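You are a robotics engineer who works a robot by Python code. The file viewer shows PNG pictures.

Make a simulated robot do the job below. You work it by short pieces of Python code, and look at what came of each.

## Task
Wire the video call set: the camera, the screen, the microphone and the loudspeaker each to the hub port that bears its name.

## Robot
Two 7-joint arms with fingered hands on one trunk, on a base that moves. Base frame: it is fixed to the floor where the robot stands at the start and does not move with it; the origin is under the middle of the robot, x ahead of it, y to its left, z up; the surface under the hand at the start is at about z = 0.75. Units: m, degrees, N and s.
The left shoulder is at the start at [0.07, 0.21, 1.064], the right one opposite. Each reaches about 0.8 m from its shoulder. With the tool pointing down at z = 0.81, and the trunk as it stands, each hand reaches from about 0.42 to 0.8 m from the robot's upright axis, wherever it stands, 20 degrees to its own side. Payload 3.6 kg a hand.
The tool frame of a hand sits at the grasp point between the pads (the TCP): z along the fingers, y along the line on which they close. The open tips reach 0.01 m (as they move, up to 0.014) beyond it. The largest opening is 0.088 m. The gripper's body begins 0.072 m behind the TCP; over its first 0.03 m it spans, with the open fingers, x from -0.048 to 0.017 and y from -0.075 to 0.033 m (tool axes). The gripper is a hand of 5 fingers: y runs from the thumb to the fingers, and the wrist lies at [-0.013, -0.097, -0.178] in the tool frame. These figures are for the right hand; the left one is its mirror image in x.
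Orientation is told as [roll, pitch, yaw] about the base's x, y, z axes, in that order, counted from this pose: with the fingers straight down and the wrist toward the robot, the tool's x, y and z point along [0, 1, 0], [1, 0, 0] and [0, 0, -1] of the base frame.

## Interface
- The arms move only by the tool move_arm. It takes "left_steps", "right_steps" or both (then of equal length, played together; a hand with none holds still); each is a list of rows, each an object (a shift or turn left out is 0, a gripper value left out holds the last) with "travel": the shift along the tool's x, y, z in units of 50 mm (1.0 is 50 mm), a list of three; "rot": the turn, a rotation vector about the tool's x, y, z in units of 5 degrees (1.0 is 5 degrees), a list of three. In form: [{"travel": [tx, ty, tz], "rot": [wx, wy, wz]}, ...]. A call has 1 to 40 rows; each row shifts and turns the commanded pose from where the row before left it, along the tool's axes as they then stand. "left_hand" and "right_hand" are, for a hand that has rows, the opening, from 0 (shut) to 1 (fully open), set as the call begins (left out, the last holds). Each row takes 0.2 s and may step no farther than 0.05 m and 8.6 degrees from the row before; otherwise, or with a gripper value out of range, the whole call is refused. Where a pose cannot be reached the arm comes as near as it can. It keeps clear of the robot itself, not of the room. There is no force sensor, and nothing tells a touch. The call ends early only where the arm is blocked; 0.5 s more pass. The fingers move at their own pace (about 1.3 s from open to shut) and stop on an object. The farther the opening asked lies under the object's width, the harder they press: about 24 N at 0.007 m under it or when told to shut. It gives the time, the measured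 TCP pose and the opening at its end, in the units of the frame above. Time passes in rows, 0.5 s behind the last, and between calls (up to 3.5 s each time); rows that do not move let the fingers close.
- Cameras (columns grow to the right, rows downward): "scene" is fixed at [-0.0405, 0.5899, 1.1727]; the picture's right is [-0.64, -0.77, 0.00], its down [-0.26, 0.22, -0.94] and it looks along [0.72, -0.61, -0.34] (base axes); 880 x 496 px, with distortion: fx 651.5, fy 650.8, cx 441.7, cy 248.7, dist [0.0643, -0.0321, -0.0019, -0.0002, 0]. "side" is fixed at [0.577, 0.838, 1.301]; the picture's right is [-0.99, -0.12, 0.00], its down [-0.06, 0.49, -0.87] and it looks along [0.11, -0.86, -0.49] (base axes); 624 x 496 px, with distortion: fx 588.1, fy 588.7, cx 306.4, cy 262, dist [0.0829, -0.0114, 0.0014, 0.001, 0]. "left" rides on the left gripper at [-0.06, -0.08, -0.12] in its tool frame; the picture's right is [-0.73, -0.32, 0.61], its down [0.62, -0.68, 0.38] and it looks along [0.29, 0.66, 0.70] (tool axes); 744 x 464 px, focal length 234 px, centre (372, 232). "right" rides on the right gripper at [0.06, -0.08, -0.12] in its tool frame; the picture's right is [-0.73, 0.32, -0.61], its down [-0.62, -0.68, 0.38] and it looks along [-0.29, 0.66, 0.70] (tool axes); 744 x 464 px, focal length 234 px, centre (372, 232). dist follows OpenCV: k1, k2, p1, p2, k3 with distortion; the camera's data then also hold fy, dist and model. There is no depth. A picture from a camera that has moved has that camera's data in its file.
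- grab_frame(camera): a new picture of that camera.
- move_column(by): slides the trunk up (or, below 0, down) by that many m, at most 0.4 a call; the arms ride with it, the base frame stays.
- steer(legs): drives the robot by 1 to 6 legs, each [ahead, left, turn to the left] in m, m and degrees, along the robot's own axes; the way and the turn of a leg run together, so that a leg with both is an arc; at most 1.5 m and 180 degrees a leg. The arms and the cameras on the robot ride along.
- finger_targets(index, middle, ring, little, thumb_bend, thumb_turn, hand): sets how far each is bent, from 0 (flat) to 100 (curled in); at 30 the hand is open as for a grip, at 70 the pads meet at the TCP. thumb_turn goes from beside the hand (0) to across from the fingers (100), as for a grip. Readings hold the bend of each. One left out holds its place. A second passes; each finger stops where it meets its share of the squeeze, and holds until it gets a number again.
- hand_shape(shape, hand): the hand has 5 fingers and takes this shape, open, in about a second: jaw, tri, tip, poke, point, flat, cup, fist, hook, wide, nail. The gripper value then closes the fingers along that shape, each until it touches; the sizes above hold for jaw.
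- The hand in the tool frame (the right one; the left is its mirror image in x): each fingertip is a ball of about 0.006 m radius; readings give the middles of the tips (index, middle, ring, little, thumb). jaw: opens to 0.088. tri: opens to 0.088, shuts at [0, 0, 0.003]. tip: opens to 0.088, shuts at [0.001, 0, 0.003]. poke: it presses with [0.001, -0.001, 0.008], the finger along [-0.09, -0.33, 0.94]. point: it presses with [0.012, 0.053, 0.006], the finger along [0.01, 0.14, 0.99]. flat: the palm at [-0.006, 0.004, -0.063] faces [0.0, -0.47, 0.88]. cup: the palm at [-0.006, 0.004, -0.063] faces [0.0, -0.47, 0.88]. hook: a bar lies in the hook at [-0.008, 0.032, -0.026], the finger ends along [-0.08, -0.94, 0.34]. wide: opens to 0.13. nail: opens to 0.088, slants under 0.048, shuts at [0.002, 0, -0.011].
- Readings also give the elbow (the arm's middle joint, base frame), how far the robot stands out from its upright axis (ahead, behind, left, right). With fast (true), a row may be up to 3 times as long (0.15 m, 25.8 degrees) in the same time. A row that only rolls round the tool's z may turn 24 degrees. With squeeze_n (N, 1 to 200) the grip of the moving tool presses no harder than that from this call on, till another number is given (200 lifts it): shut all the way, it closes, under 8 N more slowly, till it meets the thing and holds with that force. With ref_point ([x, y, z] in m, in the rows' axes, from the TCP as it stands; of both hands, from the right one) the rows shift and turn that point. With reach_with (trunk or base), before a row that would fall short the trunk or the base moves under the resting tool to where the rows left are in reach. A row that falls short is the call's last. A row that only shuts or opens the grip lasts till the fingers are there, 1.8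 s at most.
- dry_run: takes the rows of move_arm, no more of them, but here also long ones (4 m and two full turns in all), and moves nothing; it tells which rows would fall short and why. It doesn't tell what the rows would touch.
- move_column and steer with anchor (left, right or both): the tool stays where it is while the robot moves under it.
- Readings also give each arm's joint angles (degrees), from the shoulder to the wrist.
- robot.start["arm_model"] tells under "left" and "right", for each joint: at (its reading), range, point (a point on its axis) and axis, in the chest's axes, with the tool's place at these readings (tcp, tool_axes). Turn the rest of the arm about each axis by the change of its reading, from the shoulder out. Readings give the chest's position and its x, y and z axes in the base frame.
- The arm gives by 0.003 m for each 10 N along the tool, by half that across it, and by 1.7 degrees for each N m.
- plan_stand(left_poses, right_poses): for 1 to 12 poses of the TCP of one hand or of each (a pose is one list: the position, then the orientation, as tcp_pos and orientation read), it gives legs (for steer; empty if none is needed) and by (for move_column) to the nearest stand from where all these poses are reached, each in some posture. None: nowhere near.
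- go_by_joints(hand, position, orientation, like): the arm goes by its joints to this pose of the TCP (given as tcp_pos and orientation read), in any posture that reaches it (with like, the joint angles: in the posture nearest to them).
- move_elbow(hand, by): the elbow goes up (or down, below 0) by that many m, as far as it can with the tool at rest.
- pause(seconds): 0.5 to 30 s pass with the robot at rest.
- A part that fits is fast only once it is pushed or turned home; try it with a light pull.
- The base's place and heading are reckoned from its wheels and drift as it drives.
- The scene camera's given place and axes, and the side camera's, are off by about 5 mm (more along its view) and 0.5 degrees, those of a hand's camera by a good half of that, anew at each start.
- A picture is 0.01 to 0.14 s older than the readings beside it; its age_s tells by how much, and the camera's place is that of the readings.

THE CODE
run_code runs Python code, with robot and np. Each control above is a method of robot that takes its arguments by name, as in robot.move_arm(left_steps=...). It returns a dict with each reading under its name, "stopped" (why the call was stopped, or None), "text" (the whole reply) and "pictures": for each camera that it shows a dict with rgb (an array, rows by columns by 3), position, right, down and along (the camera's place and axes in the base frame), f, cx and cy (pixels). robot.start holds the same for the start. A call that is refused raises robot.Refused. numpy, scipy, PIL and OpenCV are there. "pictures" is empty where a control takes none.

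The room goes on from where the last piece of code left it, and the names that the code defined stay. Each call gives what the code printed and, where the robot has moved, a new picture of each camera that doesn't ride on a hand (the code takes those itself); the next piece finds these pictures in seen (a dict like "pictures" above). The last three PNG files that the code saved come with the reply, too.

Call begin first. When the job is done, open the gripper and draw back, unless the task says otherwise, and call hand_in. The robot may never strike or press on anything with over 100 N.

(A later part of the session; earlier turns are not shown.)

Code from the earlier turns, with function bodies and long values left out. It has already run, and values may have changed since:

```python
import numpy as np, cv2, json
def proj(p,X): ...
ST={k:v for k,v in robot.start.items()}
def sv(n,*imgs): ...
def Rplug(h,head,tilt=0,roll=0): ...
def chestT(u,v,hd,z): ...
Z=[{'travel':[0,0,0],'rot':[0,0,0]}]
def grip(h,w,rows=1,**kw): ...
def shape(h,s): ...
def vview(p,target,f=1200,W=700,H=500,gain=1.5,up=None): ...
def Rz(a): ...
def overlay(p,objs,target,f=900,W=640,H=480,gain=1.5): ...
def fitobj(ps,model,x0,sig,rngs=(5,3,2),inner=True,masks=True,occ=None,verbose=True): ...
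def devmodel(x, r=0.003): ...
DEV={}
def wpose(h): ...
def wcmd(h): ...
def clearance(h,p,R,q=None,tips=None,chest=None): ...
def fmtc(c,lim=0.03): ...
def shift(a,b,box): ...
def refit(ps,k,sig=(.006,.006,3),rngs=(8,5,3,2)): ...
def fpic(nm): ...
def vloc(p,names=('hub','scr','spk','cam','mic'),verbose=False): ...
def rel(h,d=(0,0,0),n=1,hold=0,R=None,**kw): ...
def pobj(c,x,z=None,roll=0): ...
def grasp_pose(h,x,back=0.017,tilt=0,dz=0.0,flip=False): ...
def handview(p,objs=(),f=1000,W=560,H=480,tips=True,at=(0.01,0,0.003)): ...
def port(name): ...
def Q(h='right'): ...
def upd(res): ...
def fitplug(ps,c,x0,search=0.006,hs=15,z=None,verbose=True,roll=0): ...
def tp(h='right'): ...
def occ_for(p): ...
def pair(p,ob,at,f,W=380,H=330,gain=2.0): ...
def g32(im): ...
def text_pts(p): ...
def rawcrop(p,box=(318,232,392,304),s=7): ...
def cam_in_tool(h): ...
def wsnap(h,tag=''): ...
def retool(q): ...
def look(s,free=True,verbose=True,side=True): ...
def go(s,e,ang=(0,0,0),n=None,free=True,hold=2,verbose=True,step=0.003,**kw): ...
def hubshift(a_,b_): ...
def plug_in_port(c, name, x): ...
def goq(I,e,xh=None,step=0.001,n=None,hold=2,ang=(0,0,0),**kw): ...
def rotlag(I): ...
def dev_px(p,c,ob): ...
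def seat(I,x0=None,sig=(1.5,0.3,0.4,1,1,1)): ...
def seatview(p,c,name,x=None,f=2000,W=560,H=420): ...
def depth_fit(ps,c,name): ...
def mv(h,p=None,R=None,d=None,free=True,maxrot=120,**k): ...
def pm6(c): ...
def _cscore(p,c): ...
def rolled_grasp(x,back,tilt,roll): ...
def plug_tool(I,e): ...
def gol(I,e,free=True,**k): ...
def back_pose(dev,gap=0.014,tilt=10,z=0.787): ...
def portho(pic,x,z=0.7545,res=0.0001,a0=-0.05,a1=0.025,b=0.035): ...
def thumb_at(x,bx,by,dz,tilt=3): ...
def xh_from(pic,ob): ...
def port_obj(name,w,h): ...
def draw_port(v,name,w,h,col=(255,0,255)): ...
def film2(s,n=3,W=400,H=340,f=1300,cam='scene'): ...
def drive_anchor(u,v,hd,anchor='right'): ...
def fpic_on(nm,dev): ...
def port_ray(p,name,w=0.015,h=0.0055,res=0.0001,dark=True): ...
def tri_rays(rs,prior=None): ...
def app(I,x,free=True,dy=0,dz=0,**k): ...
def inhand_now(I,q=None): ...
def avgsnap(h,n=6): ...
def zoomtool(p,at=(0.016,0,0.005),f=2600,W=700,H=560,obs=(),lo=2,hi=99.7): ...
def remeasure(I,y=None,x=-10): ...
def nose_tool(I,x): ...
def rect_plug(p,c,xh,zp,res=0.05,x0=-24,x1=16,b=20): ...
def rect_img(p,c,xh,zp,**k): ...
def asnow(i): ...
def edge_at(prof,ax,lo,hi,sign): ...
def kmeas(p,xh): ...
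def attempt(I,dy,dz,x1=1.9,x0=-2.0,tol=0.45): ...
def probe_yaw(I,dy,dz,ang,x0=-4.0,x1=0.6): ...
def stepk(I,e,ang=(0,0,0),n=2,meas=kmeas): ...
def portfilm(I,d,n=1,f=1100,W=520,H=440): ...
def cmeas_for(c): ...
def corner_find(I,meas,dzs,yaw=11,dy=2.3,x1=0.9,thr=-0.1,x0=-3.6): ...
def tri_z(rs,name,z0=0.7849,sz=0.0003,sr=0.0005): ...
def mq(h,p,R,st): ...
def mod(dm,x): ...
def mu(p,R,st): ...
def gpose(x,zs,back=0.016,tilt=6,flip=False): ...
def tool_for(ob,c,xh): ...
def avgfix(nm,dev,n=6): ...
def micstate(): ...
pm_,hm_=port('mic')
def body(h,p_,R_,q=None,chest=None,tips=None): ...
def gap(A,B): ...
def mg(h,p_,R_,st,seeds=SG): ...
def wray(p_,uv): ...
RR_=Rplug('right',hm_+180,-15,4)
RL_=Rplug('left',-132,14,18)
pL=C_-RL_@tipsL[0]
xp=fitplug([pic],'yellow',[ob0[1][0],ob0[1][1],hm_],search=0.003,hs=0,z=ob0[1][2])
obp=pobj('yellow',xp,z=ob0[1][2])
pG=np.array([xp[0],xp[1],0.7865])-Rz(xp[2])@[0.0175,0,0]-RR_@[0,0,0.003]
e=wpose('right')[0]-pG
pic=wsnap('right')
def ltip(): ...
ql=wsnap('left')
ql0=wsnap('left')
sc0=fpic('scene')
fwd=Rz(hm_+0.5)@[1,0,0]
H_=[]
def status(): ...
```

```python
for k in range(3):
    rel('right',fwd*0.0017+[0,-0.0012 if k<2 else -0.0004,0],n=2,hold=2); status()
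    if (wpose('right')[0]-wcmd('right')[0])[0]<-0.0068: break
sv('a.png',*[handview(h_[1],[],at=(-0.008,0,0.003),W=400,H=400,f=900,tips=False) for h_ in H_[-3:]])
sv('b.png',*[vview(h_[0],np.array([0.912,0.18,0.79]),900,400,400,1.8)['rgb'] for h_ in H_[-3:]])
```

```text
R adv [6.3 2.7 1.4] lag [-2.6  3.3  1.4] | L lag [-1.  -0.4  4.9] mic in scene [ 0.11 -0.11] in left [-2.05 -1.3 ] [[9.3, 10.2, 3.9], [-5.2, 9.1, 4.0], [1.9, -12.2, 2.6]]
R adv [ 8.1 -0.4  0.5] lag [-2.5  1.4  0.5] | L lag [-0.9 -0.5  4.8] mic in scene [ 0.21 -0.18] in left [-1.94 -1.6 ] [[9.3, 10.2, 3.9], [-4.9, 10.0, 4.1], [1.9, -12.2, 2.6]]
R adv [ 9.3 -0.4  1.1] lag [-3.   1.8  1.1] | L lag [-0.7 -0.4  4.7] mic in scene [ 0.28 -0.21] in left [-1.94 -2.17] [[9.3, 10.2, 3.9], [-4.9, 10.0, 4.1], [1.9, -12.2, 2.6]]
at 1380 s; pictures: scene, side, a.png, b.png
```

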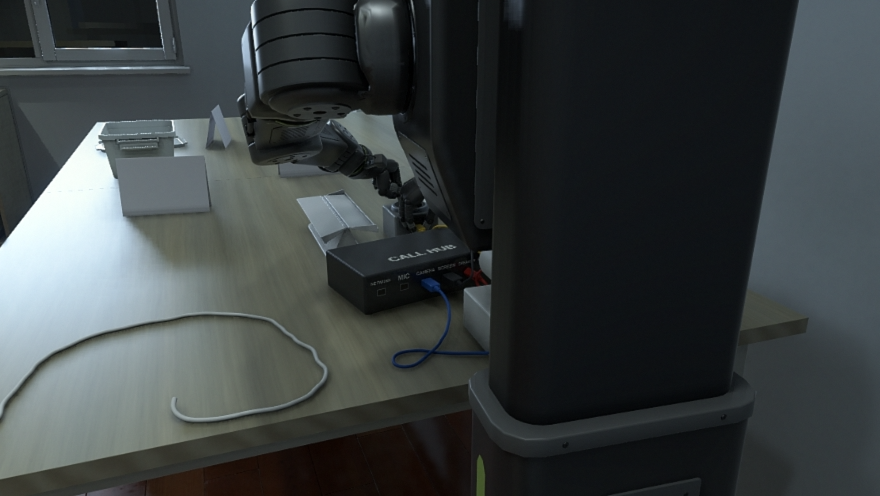

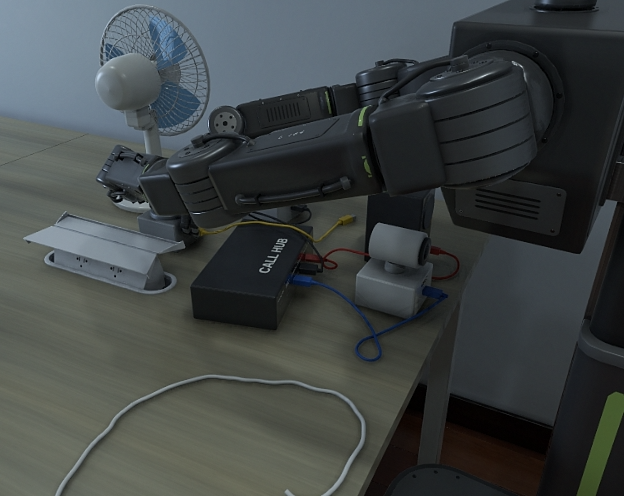

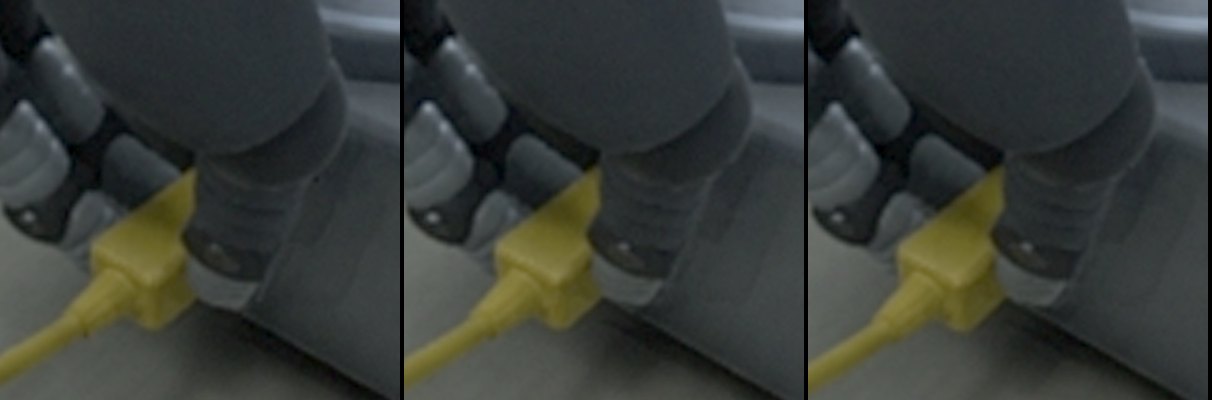

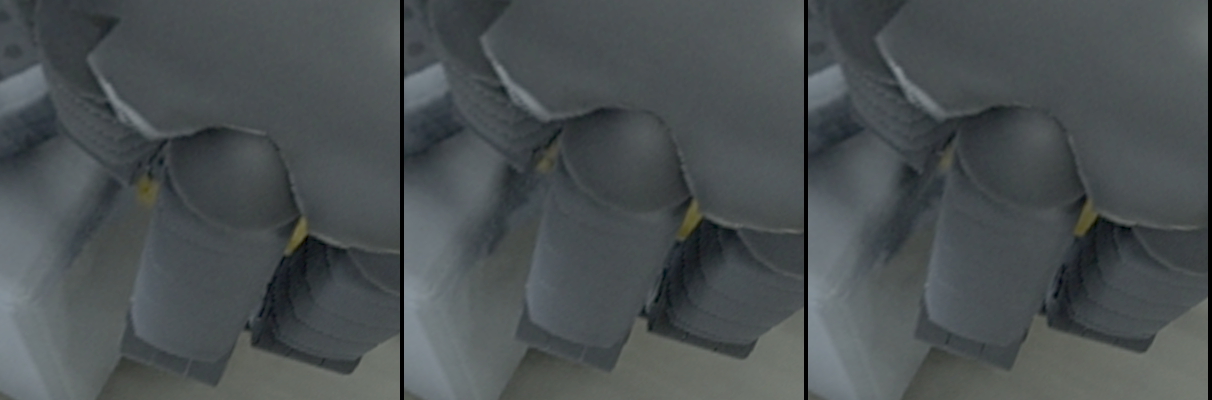

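```python
qa,qb=H_[0][0],H_[-1][0]
ga=cv2.cvtColor(qa['rgb'],cv2.COLOR_RGB2GRAY); gb=cv2.cvtColor(qb['rgb'],cv2.COLOR_RGB2GRAY)
A_=cv2.resize(np.dstack([ga,gb,gb])[150:440,330:620],None,fx=2,fy=2,interpolation=cv2.INTER_CUBIC)
qa,qb=H_[0][1],H_[-1][1]
ga=cv2.cvtColor(qa['rgb'],cv2.COLOR_RGB2GRAY); gb=cv2.cvtColor(qb['rgb'],cv2.COLOR_RGB2GRAY)
B_=cv2.resize(np.dstack([ga,gb,gb])[170:460,200:500],None,fx=2,fy=2,interpolation=cv2.INTER_CUBIC)
sv('a.png',np.uint8(np.clip(A_*1.6,0,255)),np.uint8(np.clip(B_*2.0,0,255)))
for hh in (H_[0],H_[3],H_[4],H_[-1]):
    x=DEV['mic']; r=fitobj([hh[0]],lambda y:devmodel(np.r_[y,x[3:]]),x[:3],(.004,.004,3),(6,4,2),occ=lambda p,X:(proj(p,X)[0]>500)|(proj(p,X)[1]<300)|(proj(p,X)[0]<385),masks=False)
```

```text
fit [0.9178 0.174  0.3299] n 53 med 0.06
fit [0.9166 0.1747 0.3564] n 56 med 0.08
fit [0.9168 0.1745 0.4888] n 56 med 0.06
fit [0.9179 0.1738 0.8995] n 55 med 0.07
at 1380 s; pictures: a.png
```

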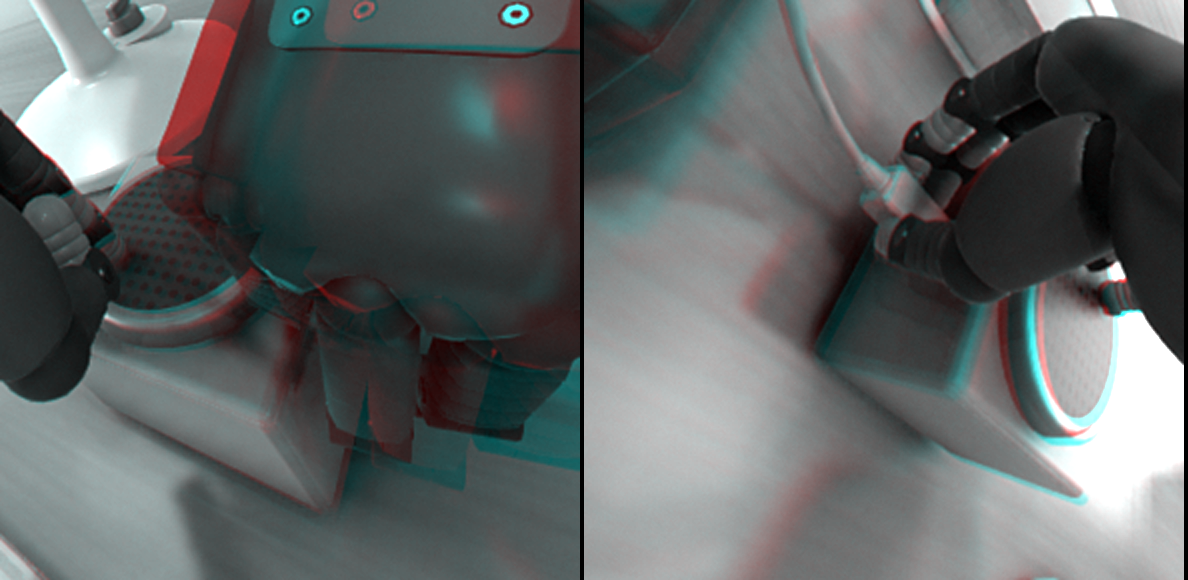

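```python
rel('right',-fwd*0.0045+[0,0.001,0],n=2,hold=1)
grip('right',0.018,rows=2); grip('right',0.025,rows=2)
mv('right',d=[-0.005,0,0.006],ignore=('mic','grille'),free=False,step=0.003)
mv('right',d=[-0.022,-0.004,0.03],ignore=('mic','grille'),free=False,step=0.006)
print('gap',gap(body('left',*wpose('left')),body('right',*wpose('right'))))
ql=avgsnap('left'); qr=avgsnap('right')
sv('a.png',vview(ql,np.array([0.912,0.174,0.787]),1800,600,500,1.8)['rgb'],vview(qr,np.array([0.912,0.174,0.787]),1800,600,500,2.2)['rgb']); print(ql['position'],qr['position'])
```

```text
right width 0.0183 bend [62.0, 61.0, 95.0, 96.0, 61.0, 100.0] 
   tips mm [[7.4, 15.7, 4.7], [-6.8, 15.7, 2.7], [-21.0, -6.2, -45.8], [-30.5, -6.1, -51.9], [-0.3, -16.4, 1.8]]
right width 0.0238 bend [58.0, 59.0, 95.0, 96.0, 59.0, 100.0] 
   tips mm [[6.8, 19.4, 4.3], [-7.8, 18.2, 3.6], [-21.0, -6.2, -45.8], [-30.5, -6.1, -51.9], [0.4, -18.2, 2.3]]
right at [0.8998 0.1727 0.7966] hd -178.3 err [-0.4  0.5  1.2] [ 0.  -0.1  0.2] marg 29 | mic-middle 2, grille-little 4
right at [0.8771 0.1688 0.8253] hd -178.4 err [-1.2  0.5 -0.1] [ 0.  -0.1  0.1] marg 30 | 
gap 0.03701739577283512
[0.8767 0.2474 0.9237] [0.7912 0.0953 0.9316]
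at 1387 s; pictures: scene, side, a.png
```

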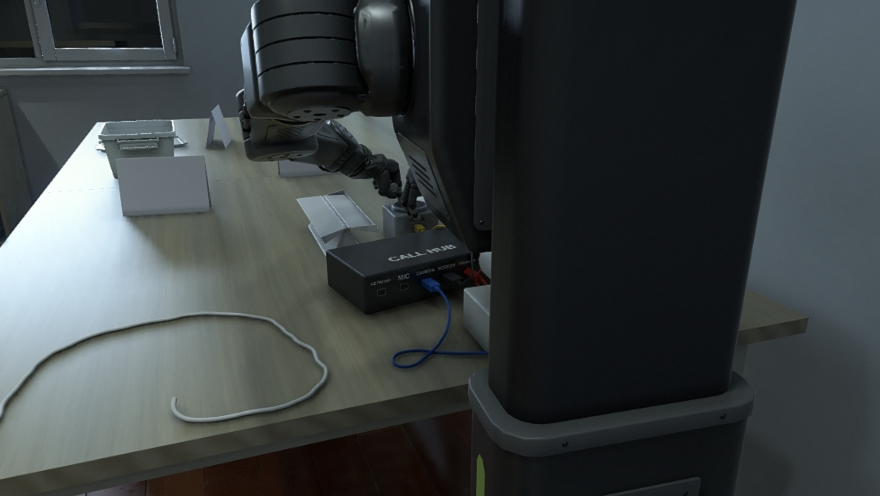

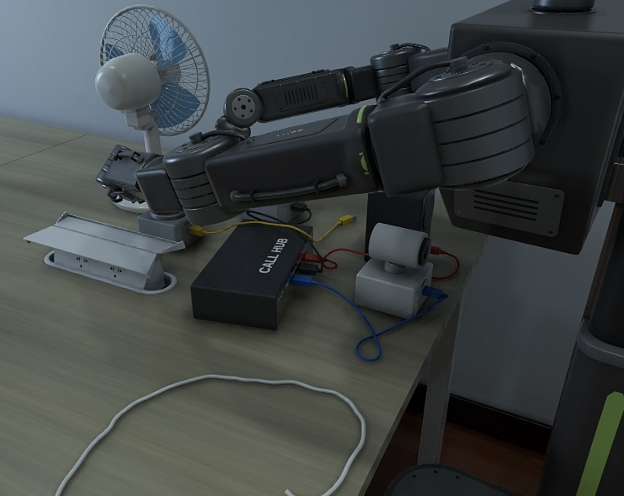

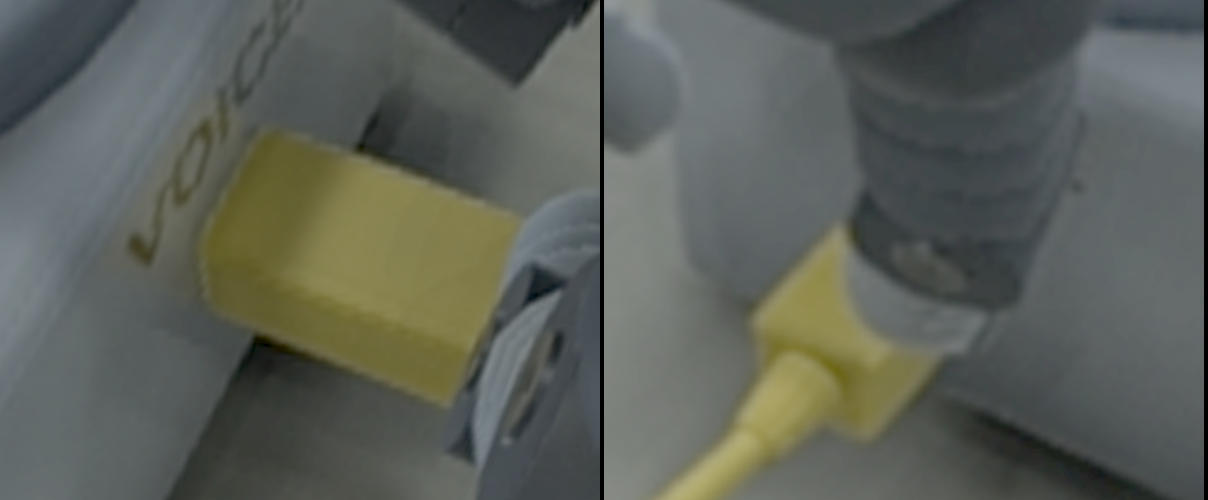

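```python
qlA=ql
xp=fitplug([qr,ql],'yellow',[0.920,0.174,hm_],search=0.003,hs=0,z=0.7858)
pG=np.array([xp[0],xp[1],0.7865])-Rz(xp[2])@[0.019,0,0]-RR_@[0,0,0.003]; print(pG)
mv('right',pG+[-0.002,0,0.012],RR_,hold=2,step=0.008,ignore=('mic','grille'))
mv('right',pG,RR_,hold=2,step=0.004,ignore=('mic','grille'),free=False)
e=wpose('right')[0]-pG; print(e*1000)
if abs(e).max()>0.001: rel('right',-e*0.8,hold=2); print((wpose('right')[0]-pG)*1000)
grip('right',0,squeeze_n=20)
ql0=wsnap('left'); sc0=fpic('scene'); H_=[]; status()
for k in range(5):
    rel('right',fwd*0.0018+[0,-0.0004,0],n=2,hold=2); status()
    if (wpose('right')[0]-wcmd('right')[0])[0]<-0.0052: break
```

```text
yellow sil [0.9237 0.1735] 2.4 edge [0.9239 0.1729 1.75  ]
[0.9041 0.1725 0.7894]
right at [0.9025 0.1729 0.8023] hd -178.4 err [0.3 0.4 0.9] [0.  0.  0.1] marg 29 | mic-middle -0, grille-ring 8
right at [0.9047 0.1736 0.7892] hd -178.4 err [ 0.5  1.1 -0.2] [0.  0.  0.1] marg 29 | grille-little -4, mic-middle -3
[ 0.5421  1.0576 -0.1907]
[0.3361 0.7616 0.8093]
right width 0.009 bend [65.0, 66.0, 97.0, 98.0, 65.0, 100.0] 
   tips mm [[9.3, 10.4, 4.0], [-7.4, 10.8, 2.5], [-20.7, -6.3, -49.1], [-29.4, -5.4, -55.3], [1.0, -11.0, 2.2]]
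R adv [0.8 0.7 0.6] lag [1.2 1.6 0.5] | L lag [ 0.1 -0.5  4.8] mic in scene [-0.02 -0.02] in left [0.   0.02] [[9.3, 10.4, 4.0], [-7.4, 10.8, 2.5], [1.0, -11.0, 2.2]]
R adv [1.5 1.2 2.1] lag [0.2 2.5 2. ] | L lag [-0.3 -0.3  4.8] mic in scene [ 0.01 -0.01] in left [-0.06 -0.51] [[11.1, 9.0, 3.2], [-6.3, 10.0, 2.6], [0.7, -12.0, 2.2]]
R adv [3.2 0.5 1.2] lag [0.1 2.1 1.1] | L lag [ 0.5 -1.7  5.9] mic in scene [-0.01 -0.03] in left [-0.87 -0.77] [[9.2, 10.6, 3.4], [-5.0, 9.5, 3.1], [3.9, -12.0, 1.8]]
R adv [3.4 0.1 1.3] lag [-1.6  2.1  1.2] | L lag [ 0.4 -1.6  5.9] mic in scene [-0.01 -0.02] in left [-1.11 -1.26] [[13.3, 7.0, 2.6], [-7.0, 10.3, 3.1], [2.9, -12.8, 2.9]]
R adv [3.3 0.1 1.2] lag [-3.5  2.4  1.1] | L lag [ 0.1 -1.5  5.9] mic in scene [ 0.02 -0.01] in left [-1.68 -1.66] [[12.1, 8.3, 2.9], [-7.0, 10.3, 3.1], [2.9, -12.8, 2.9]]
R adv [ 5.6 -2.   1.4] lag [-3.   0.7  1.3] | L lag [ 0.3 -2.1  5.9] mic in scene [ 0.12 -0.23] in left [-2.27 -2.3 ] [[11.0, 8.6, 3.2], [-7.0, 10.3, 3.1], [2.0, -12.6, 1.1]]
at 1398 s; pictures: scene, side
```

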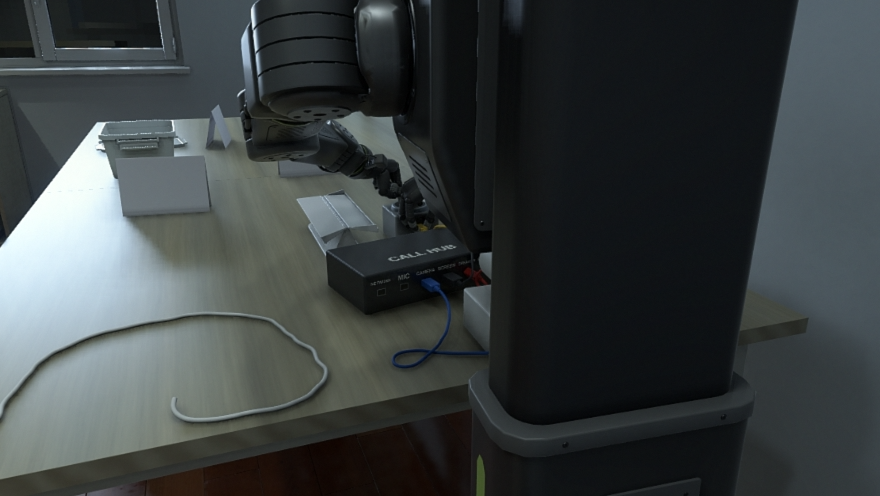

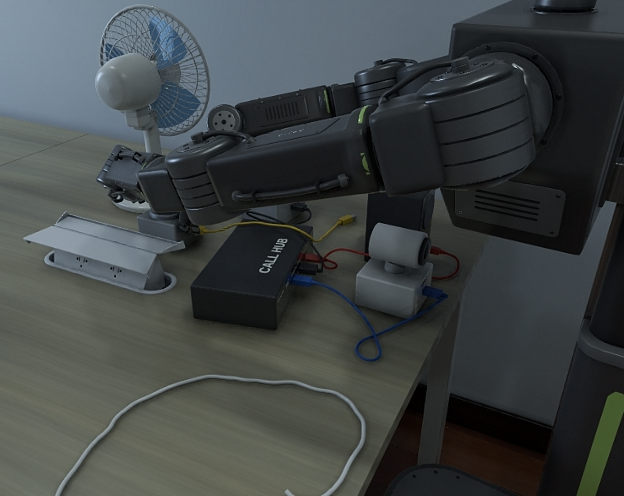

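```python
rel('right',-fwd*0.006+[0,0.0005,0],n=2,hold=1)
grip('right',0.018,rows=2); grip('right',0.025,rows=2)
mv('right',d=[-0.005,0,0.006],ignore=('mic','grille'),free=False,step=0.003)
mv('right',d=[-0.035,-0.006,0.035],ignore=('mic','grille'),free=False,step=0.006)
ql=avgsnap('left')
def withfit(p_):
    x=DEV['mic']; r=fitobj([p_],lambda y:devmodel(np.r_[y,x[3:]]),x[:3]+[0.004,0,0.5,][:3],(.004,.004,3),(6,4,2,1.5),occ=occ_for(p_),masks=False); return r
ra=withfit(qlA); rb=withfit(ql)
pa=fitplug([qlA],'yellow',[0.923,0.173,1.5],search=0.003,hs=0,z=0.7858); pb=fitplug([ql],'yellow',[0.923,0.173,1.5],search=0.003,hs=0,z=0.7858)
print('gap A',(pa[0]-ra[0])*1000,'B',(pb[0]-rb[0])*1000)
sv('a.png',vview(qlA,np.r_[pa[:2],0.787],2400,600,500,1.8)['rgb'],vview(ql,np.r_[pb[:2],0.787],2400,600,500,1.8)['rgb'])
```

```text
right width 0.0178 bend [62.0, 62.0, 95.0, 97.0, 62.0, 100.0] 
   tips mm [[7.8, 15.2, 2.9], [-6.9, 14.7, 4.7], [-19.9, -6.6, -46.9], [-30.2, -7.2, -51.8], [0.3, -15.9, 3.5]]
right width 0.0232 bend [58.0, 59.0, 95.0, 96.0, 59.0, 100.0] 
   tips mm [[7.8, 19.4, 2.8], [-7.2, 18.3, 3.0], [-19.9, -6.6, -46.9], [-30.2, -7.2, -51.8], [-0.1, -19.0, 3.0]]
right at [0.9034 0.172  0.7964] hd -178.4 err [1.7 1.8 0.9] [ 0.1 -0.1  0.1] marg 29 | mic-middle -1, grille-ring 3
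right at [0.8683 0.1629 0.8321] hd -178.4 err [ 1.6 -1.3  1.6] [ 0.1 -0.1  0.1] marg 30 | 
fit [0.9191 0.1737 0.154 ] n 72 med 0.21
fit [0.9196 0.1687 6.7321] n 75 med 0.24
yellow sil [0.9239 0.1735] 2.7 edge [0.9241 0.1729 1.7666]
yellow sil [0.9209 0.1702] 3.6 edge [0.9212 0.1701 3.968 ]
gap A 4.962804526741471 B 1.682972499839508
at 1405 s; pictures: scene, side, a.png
```

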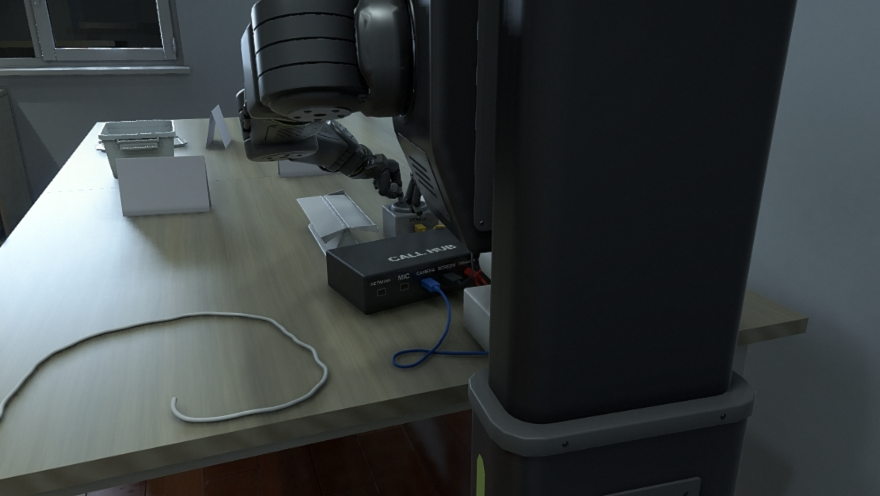

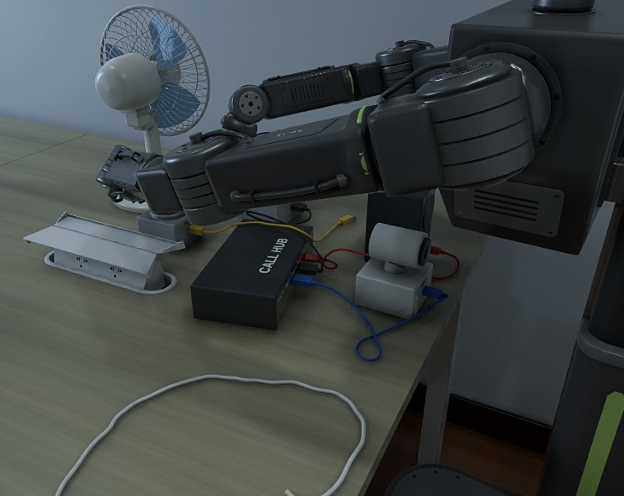

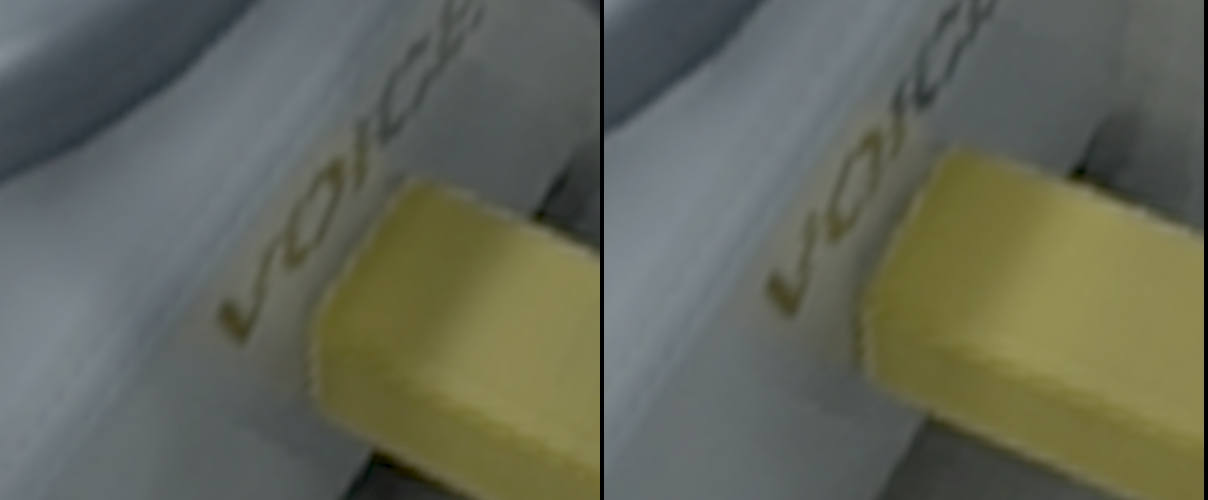

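```python
mv('left',d=[0,0.003,0.03],ignore=('mic','grille'),free=False,step=0.005)
mv('left',d=[0.02,0.05,0.015],free=False)
ql=avgsnap('left'); print(ql['position'])
mv('right',np.array([0.83,0.15,0.90]),Rplug('right',165,-10,4))
ql=avgsnap('left'); qlv=vloc(ql,names=('hub',)); DEV['mic'][0]+=0.003; DEV['mic'][2]+=3
refit([ql,wsnap('right')],'mic')
pt=port('mic')[0]
sv('a.png',vview(ql,pt,2400,600,500,1.8)['rgb'],overlay(ql,[devmodel(DEV['mic'])],pt+[0.03,0,0],800,600,500,1.6))
```

```text
left at [0.9779 0.1943 0.8492] hd -136.7 err [-0.  -2.1 -1.6] [-0.   0.1 -0.4] marg 37 | grille-index 18
left at [0.9981 0.246  0.865 ] hd -136.7 err [ 0.2 -0.4 -0.8] [-0.   0.1 -0.4] marg 35 | 
[0.897  0.3012 0.9636]
right at [0.8314 0.1509 0.9003] hd 165.5 err [1.4 0.9 0.3] [ 0.1  0.1 -0.2] marg 27 | 
fit [0.9211 0.1733 2.3801] n 198 med 0.34
mic moved from start by mm [66.9 -2.6] deg 1.5
at 1410 s; pictures: scene, side, a.png
```

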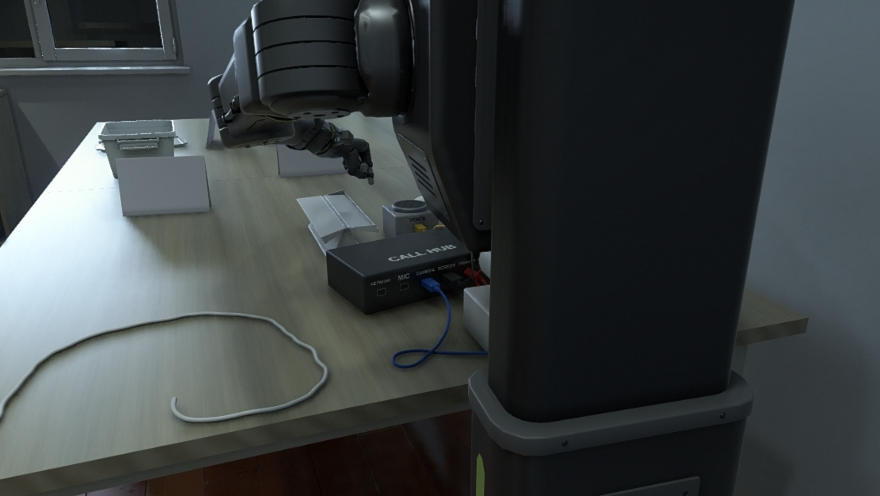

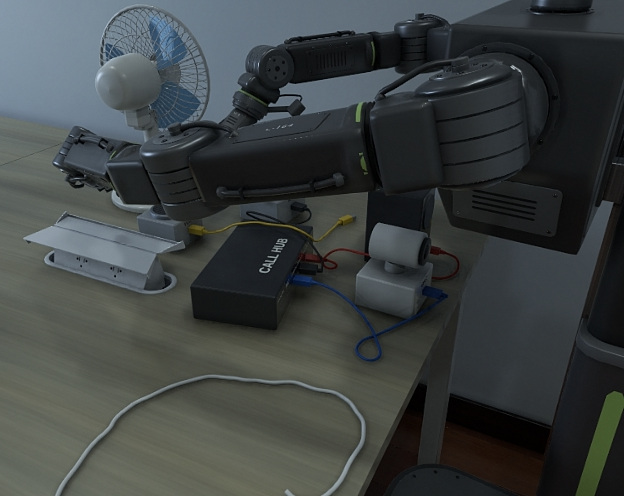

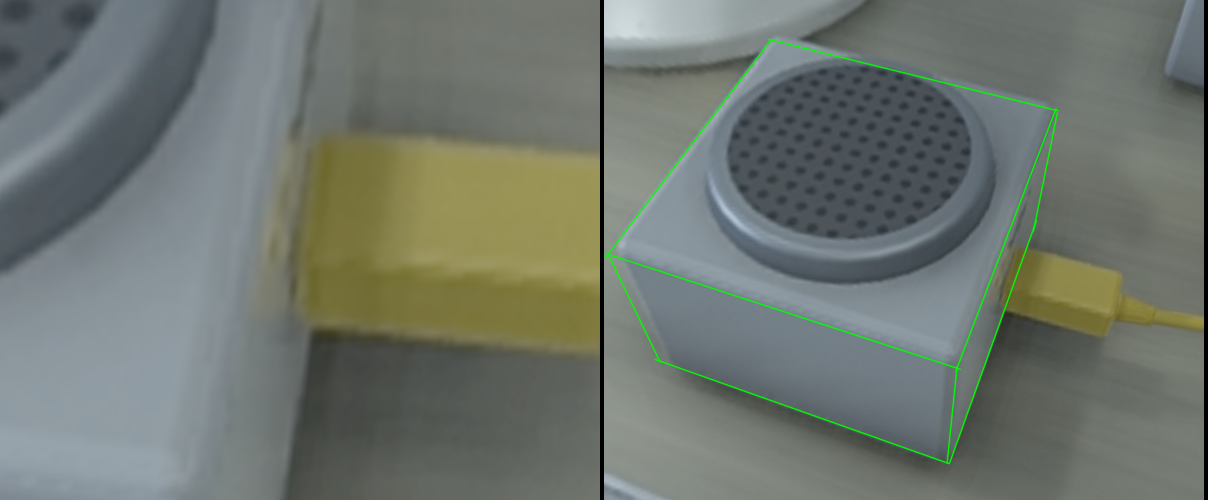

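```python
mv('left',np.array([0.93,0.38,0.95]),Rplug('left',-120,5,10))
mv('left',np.array([0.82,0.54,1.0]),Rplug('left',-95)); print(Q('left'))
cm=np.r_[DEV['mic'][:2],0]+Rz(DEV['mic'][2])@[0.045,0,0]; hm_=DEV['mic'][2]
pM=cm+Rz(hm_)@[0.002,0.023,0]; RM=Rplug('right',hm_+90); print(pM)
mv('right',np.array([0.88,0.18,0.92]),Rplug('right',125,-4,0)); print(Q())
mv('right',pM+[0,0,0.89],RM); print(Q())
shape('right','wide'); upd(robot.move_arm(right_steps=Z*3,right_hand=0.86,squeeze_n=12)); print(ST['right_gripper_width'])
mv('right',pM+[0,0,0.83],hold=2); print(Q())
pv=wsnap('right')
sv('a.png',np.uint8(np.clip(pv['rgb']*1.3,0,255)),vview(wsnap('left'),np.array([0.93,0.177,0.81]),900,460,464,1.6)['rgb'])
```

```text
left at [0.9305 0.378  0.9481] hd -121.0 err [ 0.5 -2.  -1.9] [-0.  -0.  -0.1] marg 28 | 
left at [0.8217 0.5396 1.0009] hd -95.2 err [ 1.7 -0.4  0.9] [-0.2  0.1 -0.2] marg 24 | 
[ 124.3   73.1 -122.2  111.2   75.9  -57.5   40.9]
[0.9671 0.1983 0.    ]
right at [0.8804 0.1813 0.9211] hd 125.2 err [0.4 1.3 1.1] [-0.  -0.   0.2] marg 26 | 
[ 85.1  25.2 -89.7  85.2  66.3 -55.1  26.4]
right at [0.9667 0.1991 0.8897] hd 92.2 err [-0.3  0.8 -0.3] [-0.1 -0.  -0.2] marg 23 | 
[ 81.3   4.4 -88.8  50.6  55.2 -58.2  49.7]
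0.112
right at [0.9674 0.1995 0.8325] hd 92.4 err [0.3 1.3 2.5] [-0.2 -0.   0.1] marg 24 | 
[ 75.5   1.5 -89.4  43.6  52.1 -51.9  48.8]
at 1425 s; pictures: scene, side, a.png
```

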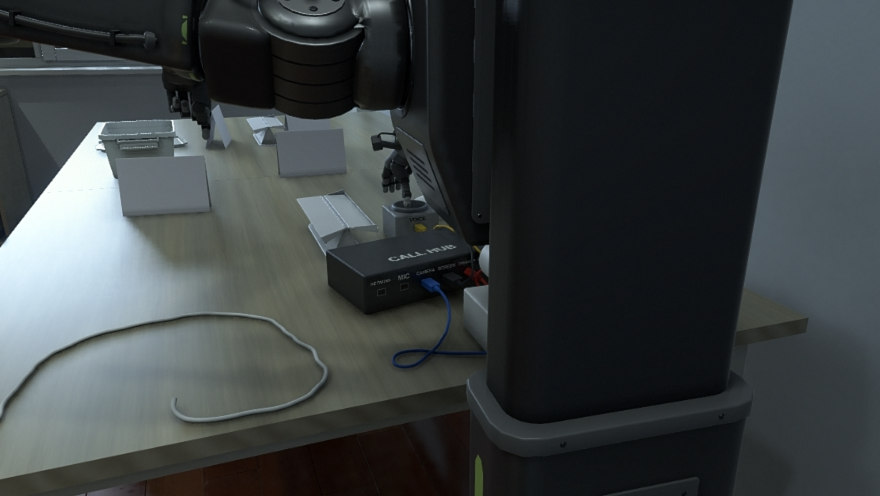

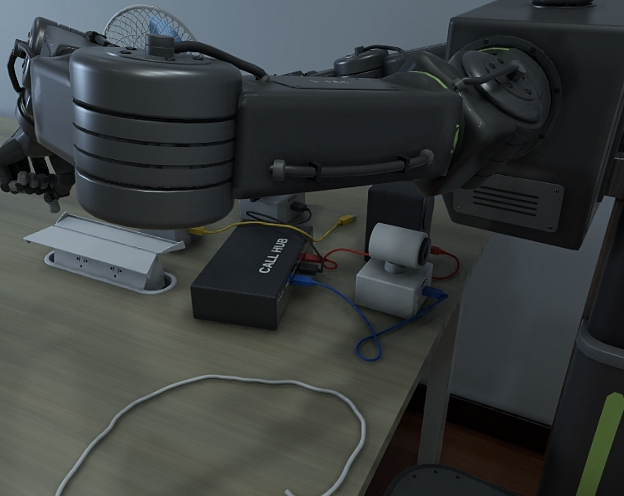

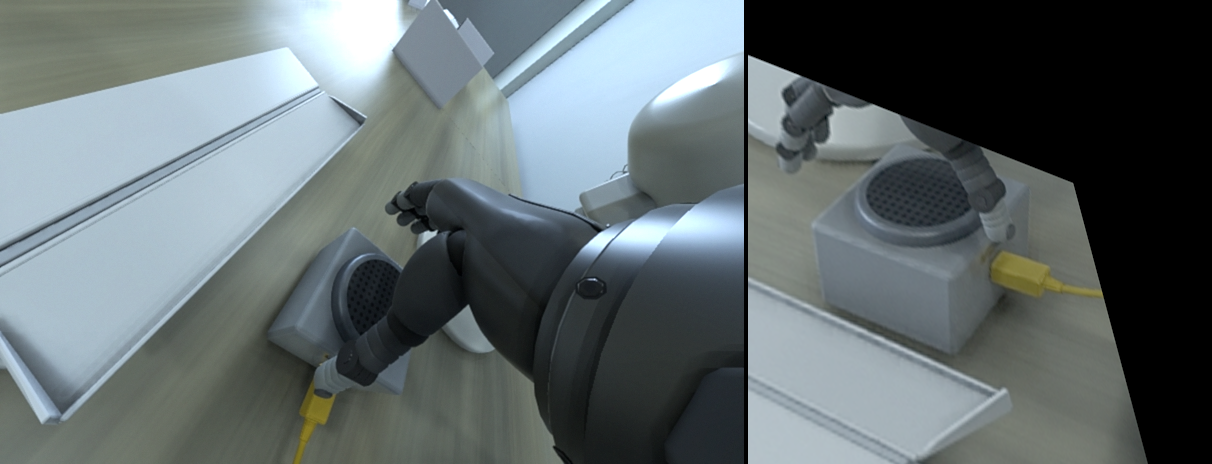

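```python
mv('right',pM+[0,0,0.793],ignore=('mic','grille'),step=0.008,hold=2)
rel('right',[-0.001,0,0],hold=1)
upd(robot.move_arm(right_steps=Z*2,right_hand=0.0,squeeze_n=12)); print(ST['right_gripper_width'],(np.array(ST['right_fingertips'])*1000).round(1).tolist())
ims=[vview(wsnap('left'),np.array([0.92,0.177,0.80]),1000,400,400,1.6)['rgb']]
for i in range(2):
    rel('right',[-0.0195,0.0005,0],n=8,hold=1)
    print(wpose('right')[0],((wpose('right')[0]-wcmd('right')[0])*1000).round(1),(np.array(ST['right_fingertips'])*1000).round(1).tolist())
    ims.append(vview(wsnap('left'),np.array([0.90,0.177,0.80]),1000,400,400,1.6)['rgb'])
rel('right',[0.003,0,0],n=2,hold=1)
sv('a.png',*ims); print(Q('right'),wpose('right')[0])
```

```text
right at [0.9669 0.1977 0.7916] hd 92.4 err [-0.2 -0.5 -1.4] [-0. -0.  0.] marg 22 | mic-index 4, grille-ring 6
0.1001 [[4.7, 54.3, -1.4], [-8.0, 48.4, 2.6], [-22.5, 49.8, -0.2], [-36.2, 49.0, -17.1], [-0.6, -54.9, -1.8]]
[0.9513 0.1975 0.7947] [ 4.7 -1.1  2.1] [[4.0, 54.9, -1.3], [-10.2, 48.8, 3.4], [-24.2, 49.3, 0.5], [-36.2, 49.0, -17.1], [0.4, -50.4, 0.9]]
[0.9297 0.1979 0.7953] [ 2.6 -1.2  2.7] [[5.4, 53.4, 0.2], [-10.2, 48.8, 3.4], [-24.2, 49.3, 0.5], [-36.2, 49.0, -17.1], [0.4, -50.4, 0.9]]
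[ 72.3   7.6 -93.2  57.4  44.6 -52.9  60.5] [0.9313 0.1983 0.7948]
at 1433 s; pictures: scene, side, a.png
```

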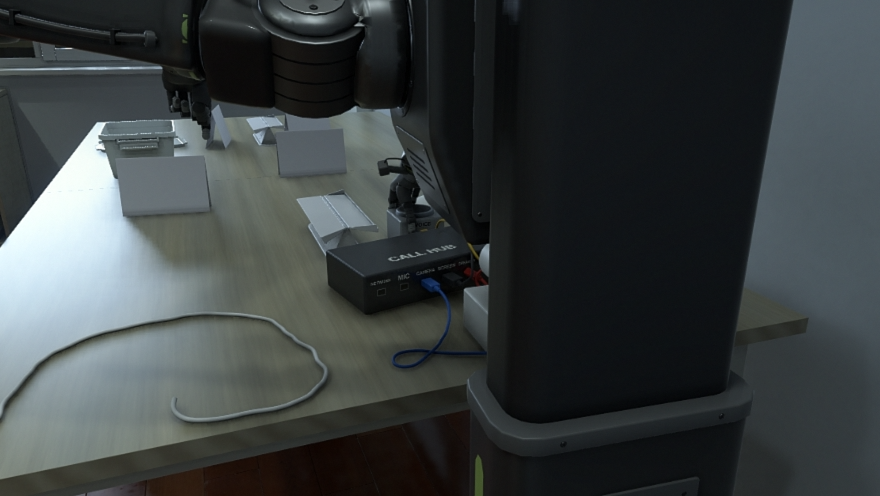

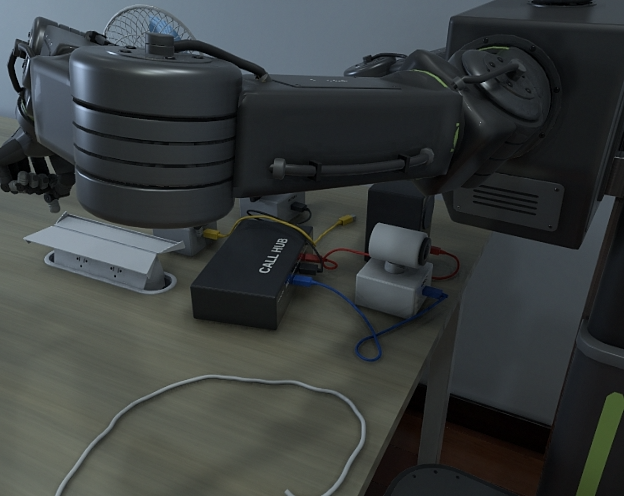

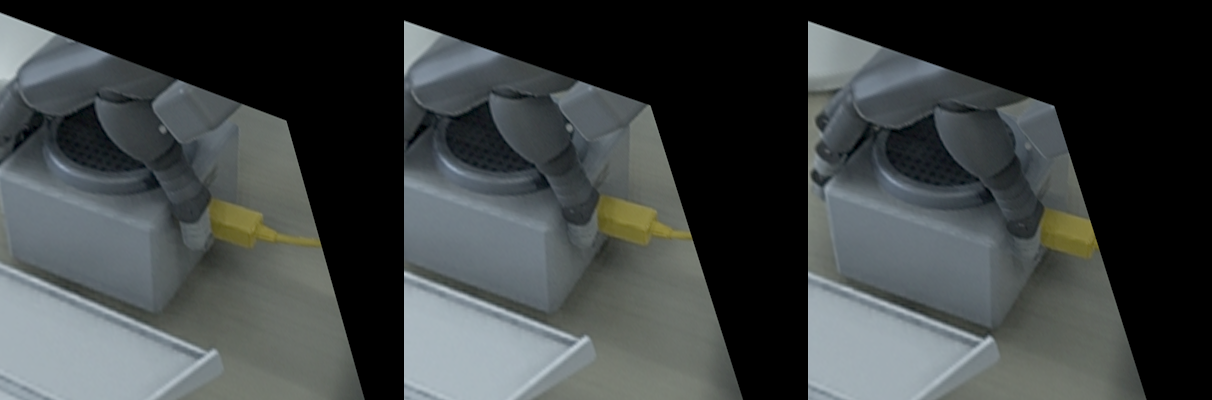

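```python
upd(robot.move_arm(right_steps=Z*3,right_hand=0.88,squeeze_n=12)); 
DEV['mic'][0]-=0.034
mv('right',d=[0,0,0.07],ignore=('mic','grille'),step=0.01)
mv('right',np.array([0.87,0.16,0.92]),Rplug('right',85,4))
shape('right','tri'); grip('right',0.025)
mv('right',np.array([0.83,0.10,0.93]),Rplug('right',65,6)); print(Q())
qa=avgsnap('right'); qv=vloc(qa,names=('hub','scr','spk'))
refit([qv,wsnap('left')],'mic')
sv('a.png',np.uint8(np.clip(qa['rgb']*1.4,0,255)),overlay(qv,[devmodel(DEV['mic'])],port('mic')[0]-[0.02,0,0],1100,460,464,1.6))
```

```text
right at [0.9311 0.1988 0.8623] hd 92.3 err [ 1.  -0.3 -0.3] [-0.1 -0.1 -0.1] marg 19 | 
right at [0.8714 0.1601 0.9193] hd 85.0 err [ 1.4  0.1 -0.7] [ 0.1 -0.3 -0. ] marg 9 | 
right width 0.0236 bend [58.0, 59.0, 95.0, 96.0, 59.0, 100.0] 
   tips mm [[6.5, 18.5, 4.8], [-6.9, 18.1, 3.0], [-20.5, -5.9, -46.5], [-31.5, -7.5, -51.7], [-1.1, -19.2, 3.0]]
right at [0.8278 0.0993 0.9314] hd 65.1 err [-2.2 -0.7  1.4] [ 0.2 -0.1  0.1] marg 6 | 
[ 101.2   32.7 -109.5  106.5   56.5  -74.6  105.5]
fit [0.8862 0.1714 3.5754] n 229 med 0.55
mic moved from start by mm [32.  -3.6] deg 2.7
at 1443 s; pictures: scene, side, a.png
```

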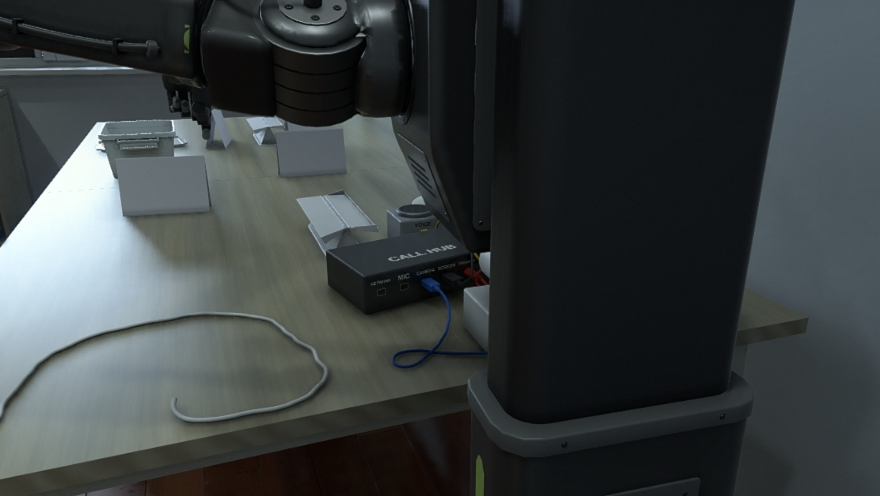

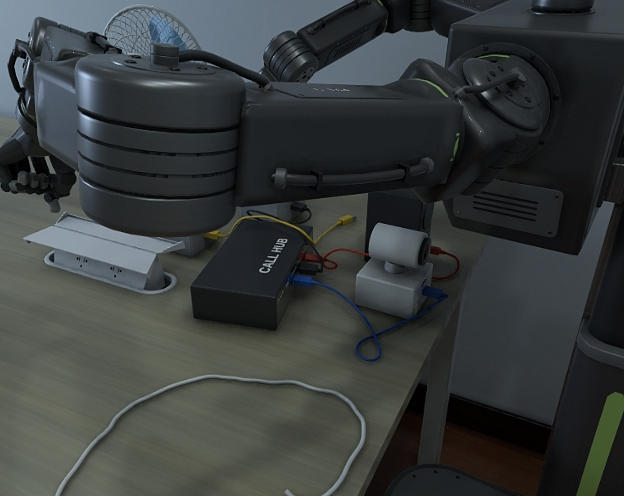

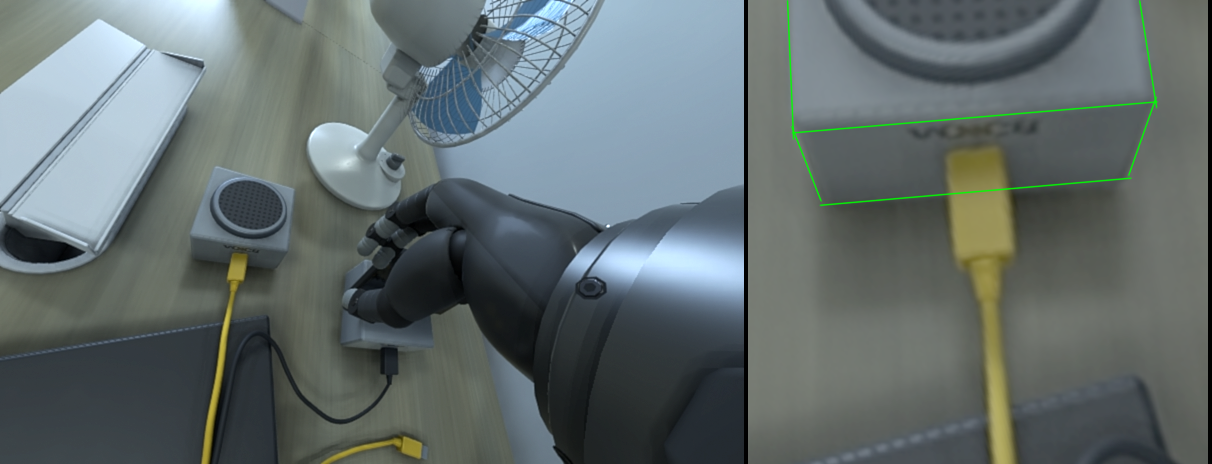

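```python
mv('right',np.array([0.75,-0.09,0.93]),Rplug('right',65,4)); print(Q())
qa=vloc(avgsnap('right'),names=('hub','scr','spk'))
Y1=fitplug([qa],'yellow',[0.70,-0.075,-105],search=0.012,hs=15); ob=pobj('yellow',Y1)
sv('a.png',np.uint8(np.clip(qa['rgb']*1.5,0,255)),pair(qa,ob,ob[1]-ob[2]@[0.01,0,0],1500,400,232))
SLs=[[80,30,-90,70,110,-30,-20],[70,20,-70,45,70,-30,0],[90,60,-110,90,130,-55,-90],[60,60,-70,90,-30,45,90],[90,40,-100,100,60,-60,90]]
tipsT=np.array([[-0.007,0.018,0.003],[0.007,0.018,0.003],[0.021,-0.006,-0.047],[0.03,-0.007,-0.052],[0,-0.018,0.002]])
for st in [(0.273,0.234,-4,1.14),(0.22,0.22,-12,1.16),(0.18,0.20,-15,1.18),(0.2,0.2,-25,1.2)]:
    out=[]
    for nm,(p_,R_) in {'pick':(grasp_pose('left',Y1,0.0145,0)[0],Rplug('left',Y1[2],0,8)),'mid':(np.array([0.68,0.12,0.90]),Rplug('left',-165)),'top':(np.array([0.69,0.29,0.826]),Rplug('left',145)),'tab':(np.array([0.585,0.378,0.762]),Rplug('left',145))}.items():
        m,qq=mg('left',p_,R_,st,SLs)
        out.append((nm,m,qq,fmtc(clearance('left',p_,R_,qq,tips=tipsT,chest=chestT(*st)),0.03) if qq is not None else ''))
    print(st); [print('   ',*o) for o in out]
```

```text
right at [ 0.7493 -0.0887  0.9318] hd 65.2 err [-0.7  1.3  1.8] [0.2 0.  0.2] marg 14 | 
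[ 110.4   70.  -119.3  124.    52.7  -67.    86.5]
yellow sil [ 0.6866 -0.0713] -110.3 edge [   0.6864   -0.0718 -110.4316]
(0.273, 0.234, -4, 1.14)
    pick 1 [ 50. -21. -90.  62.   7. -72.  78.] spk-forearm -29, table-thumb -0, barrel-forearm 10
    mid 33 [  92.   21. -104.  111.   71.  -42.   28.] 
    top 27 [  87.   39. -112.  100.  -56.   54.  100.] hub-index 1
    tab 25 [  69.   61. -106.  118.  103.  -51.  -79.] table-index 1, hub-little 10
(0.22, 0.22, -12, 1.16)
    pick 12 [ 57. -10. -93.  63.  13. -67.  83.] spk-flange -29, table-thumb -0
    mid 35 [  88.   34. -102.  108.   73.  -42.   18.] 
    top 24 [  85.   48. -112.   92.  -53.   56.   92.] hub-index 1
    tab 29 [  65.   68. -103.  110.  -70.   51.   90.] table-index 1, hub-little 10
(0.18, 0.2, -15, 1.18)
    pick 18 [ 57.  -4. -92.  61.  14. -61.  82.] spk-flange -29, table-thumb -0
    mid 40 [  83.   40. -100.  103.   77.  -41.    7.] 
    top 21 [  83.   49. -113.   82.  -48.   60.   82.] hub-index 1
    tab 28 [  63.   69. -103.   99.  -62.   53.   80.] table-index 1, hub-little 10
(0.2, 0.2, -25, 1.2)
    pick 16 [  66.    7. -110.   74.   21.  -65.  104.] spk-flange -29, table-thumb -0
    mid 28 [ 77.  56. -98. 115.  64. -41.  18.] 
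    top 25 [  73.   67. -105.   94.  -56.   55.   86.] hub-index 1
    tab 36 [ 39.  82. -86. 106. -62.  45.  76.] table-index 1, hub-little 10
at 1446 s; pictures: scene, side, a.png
```

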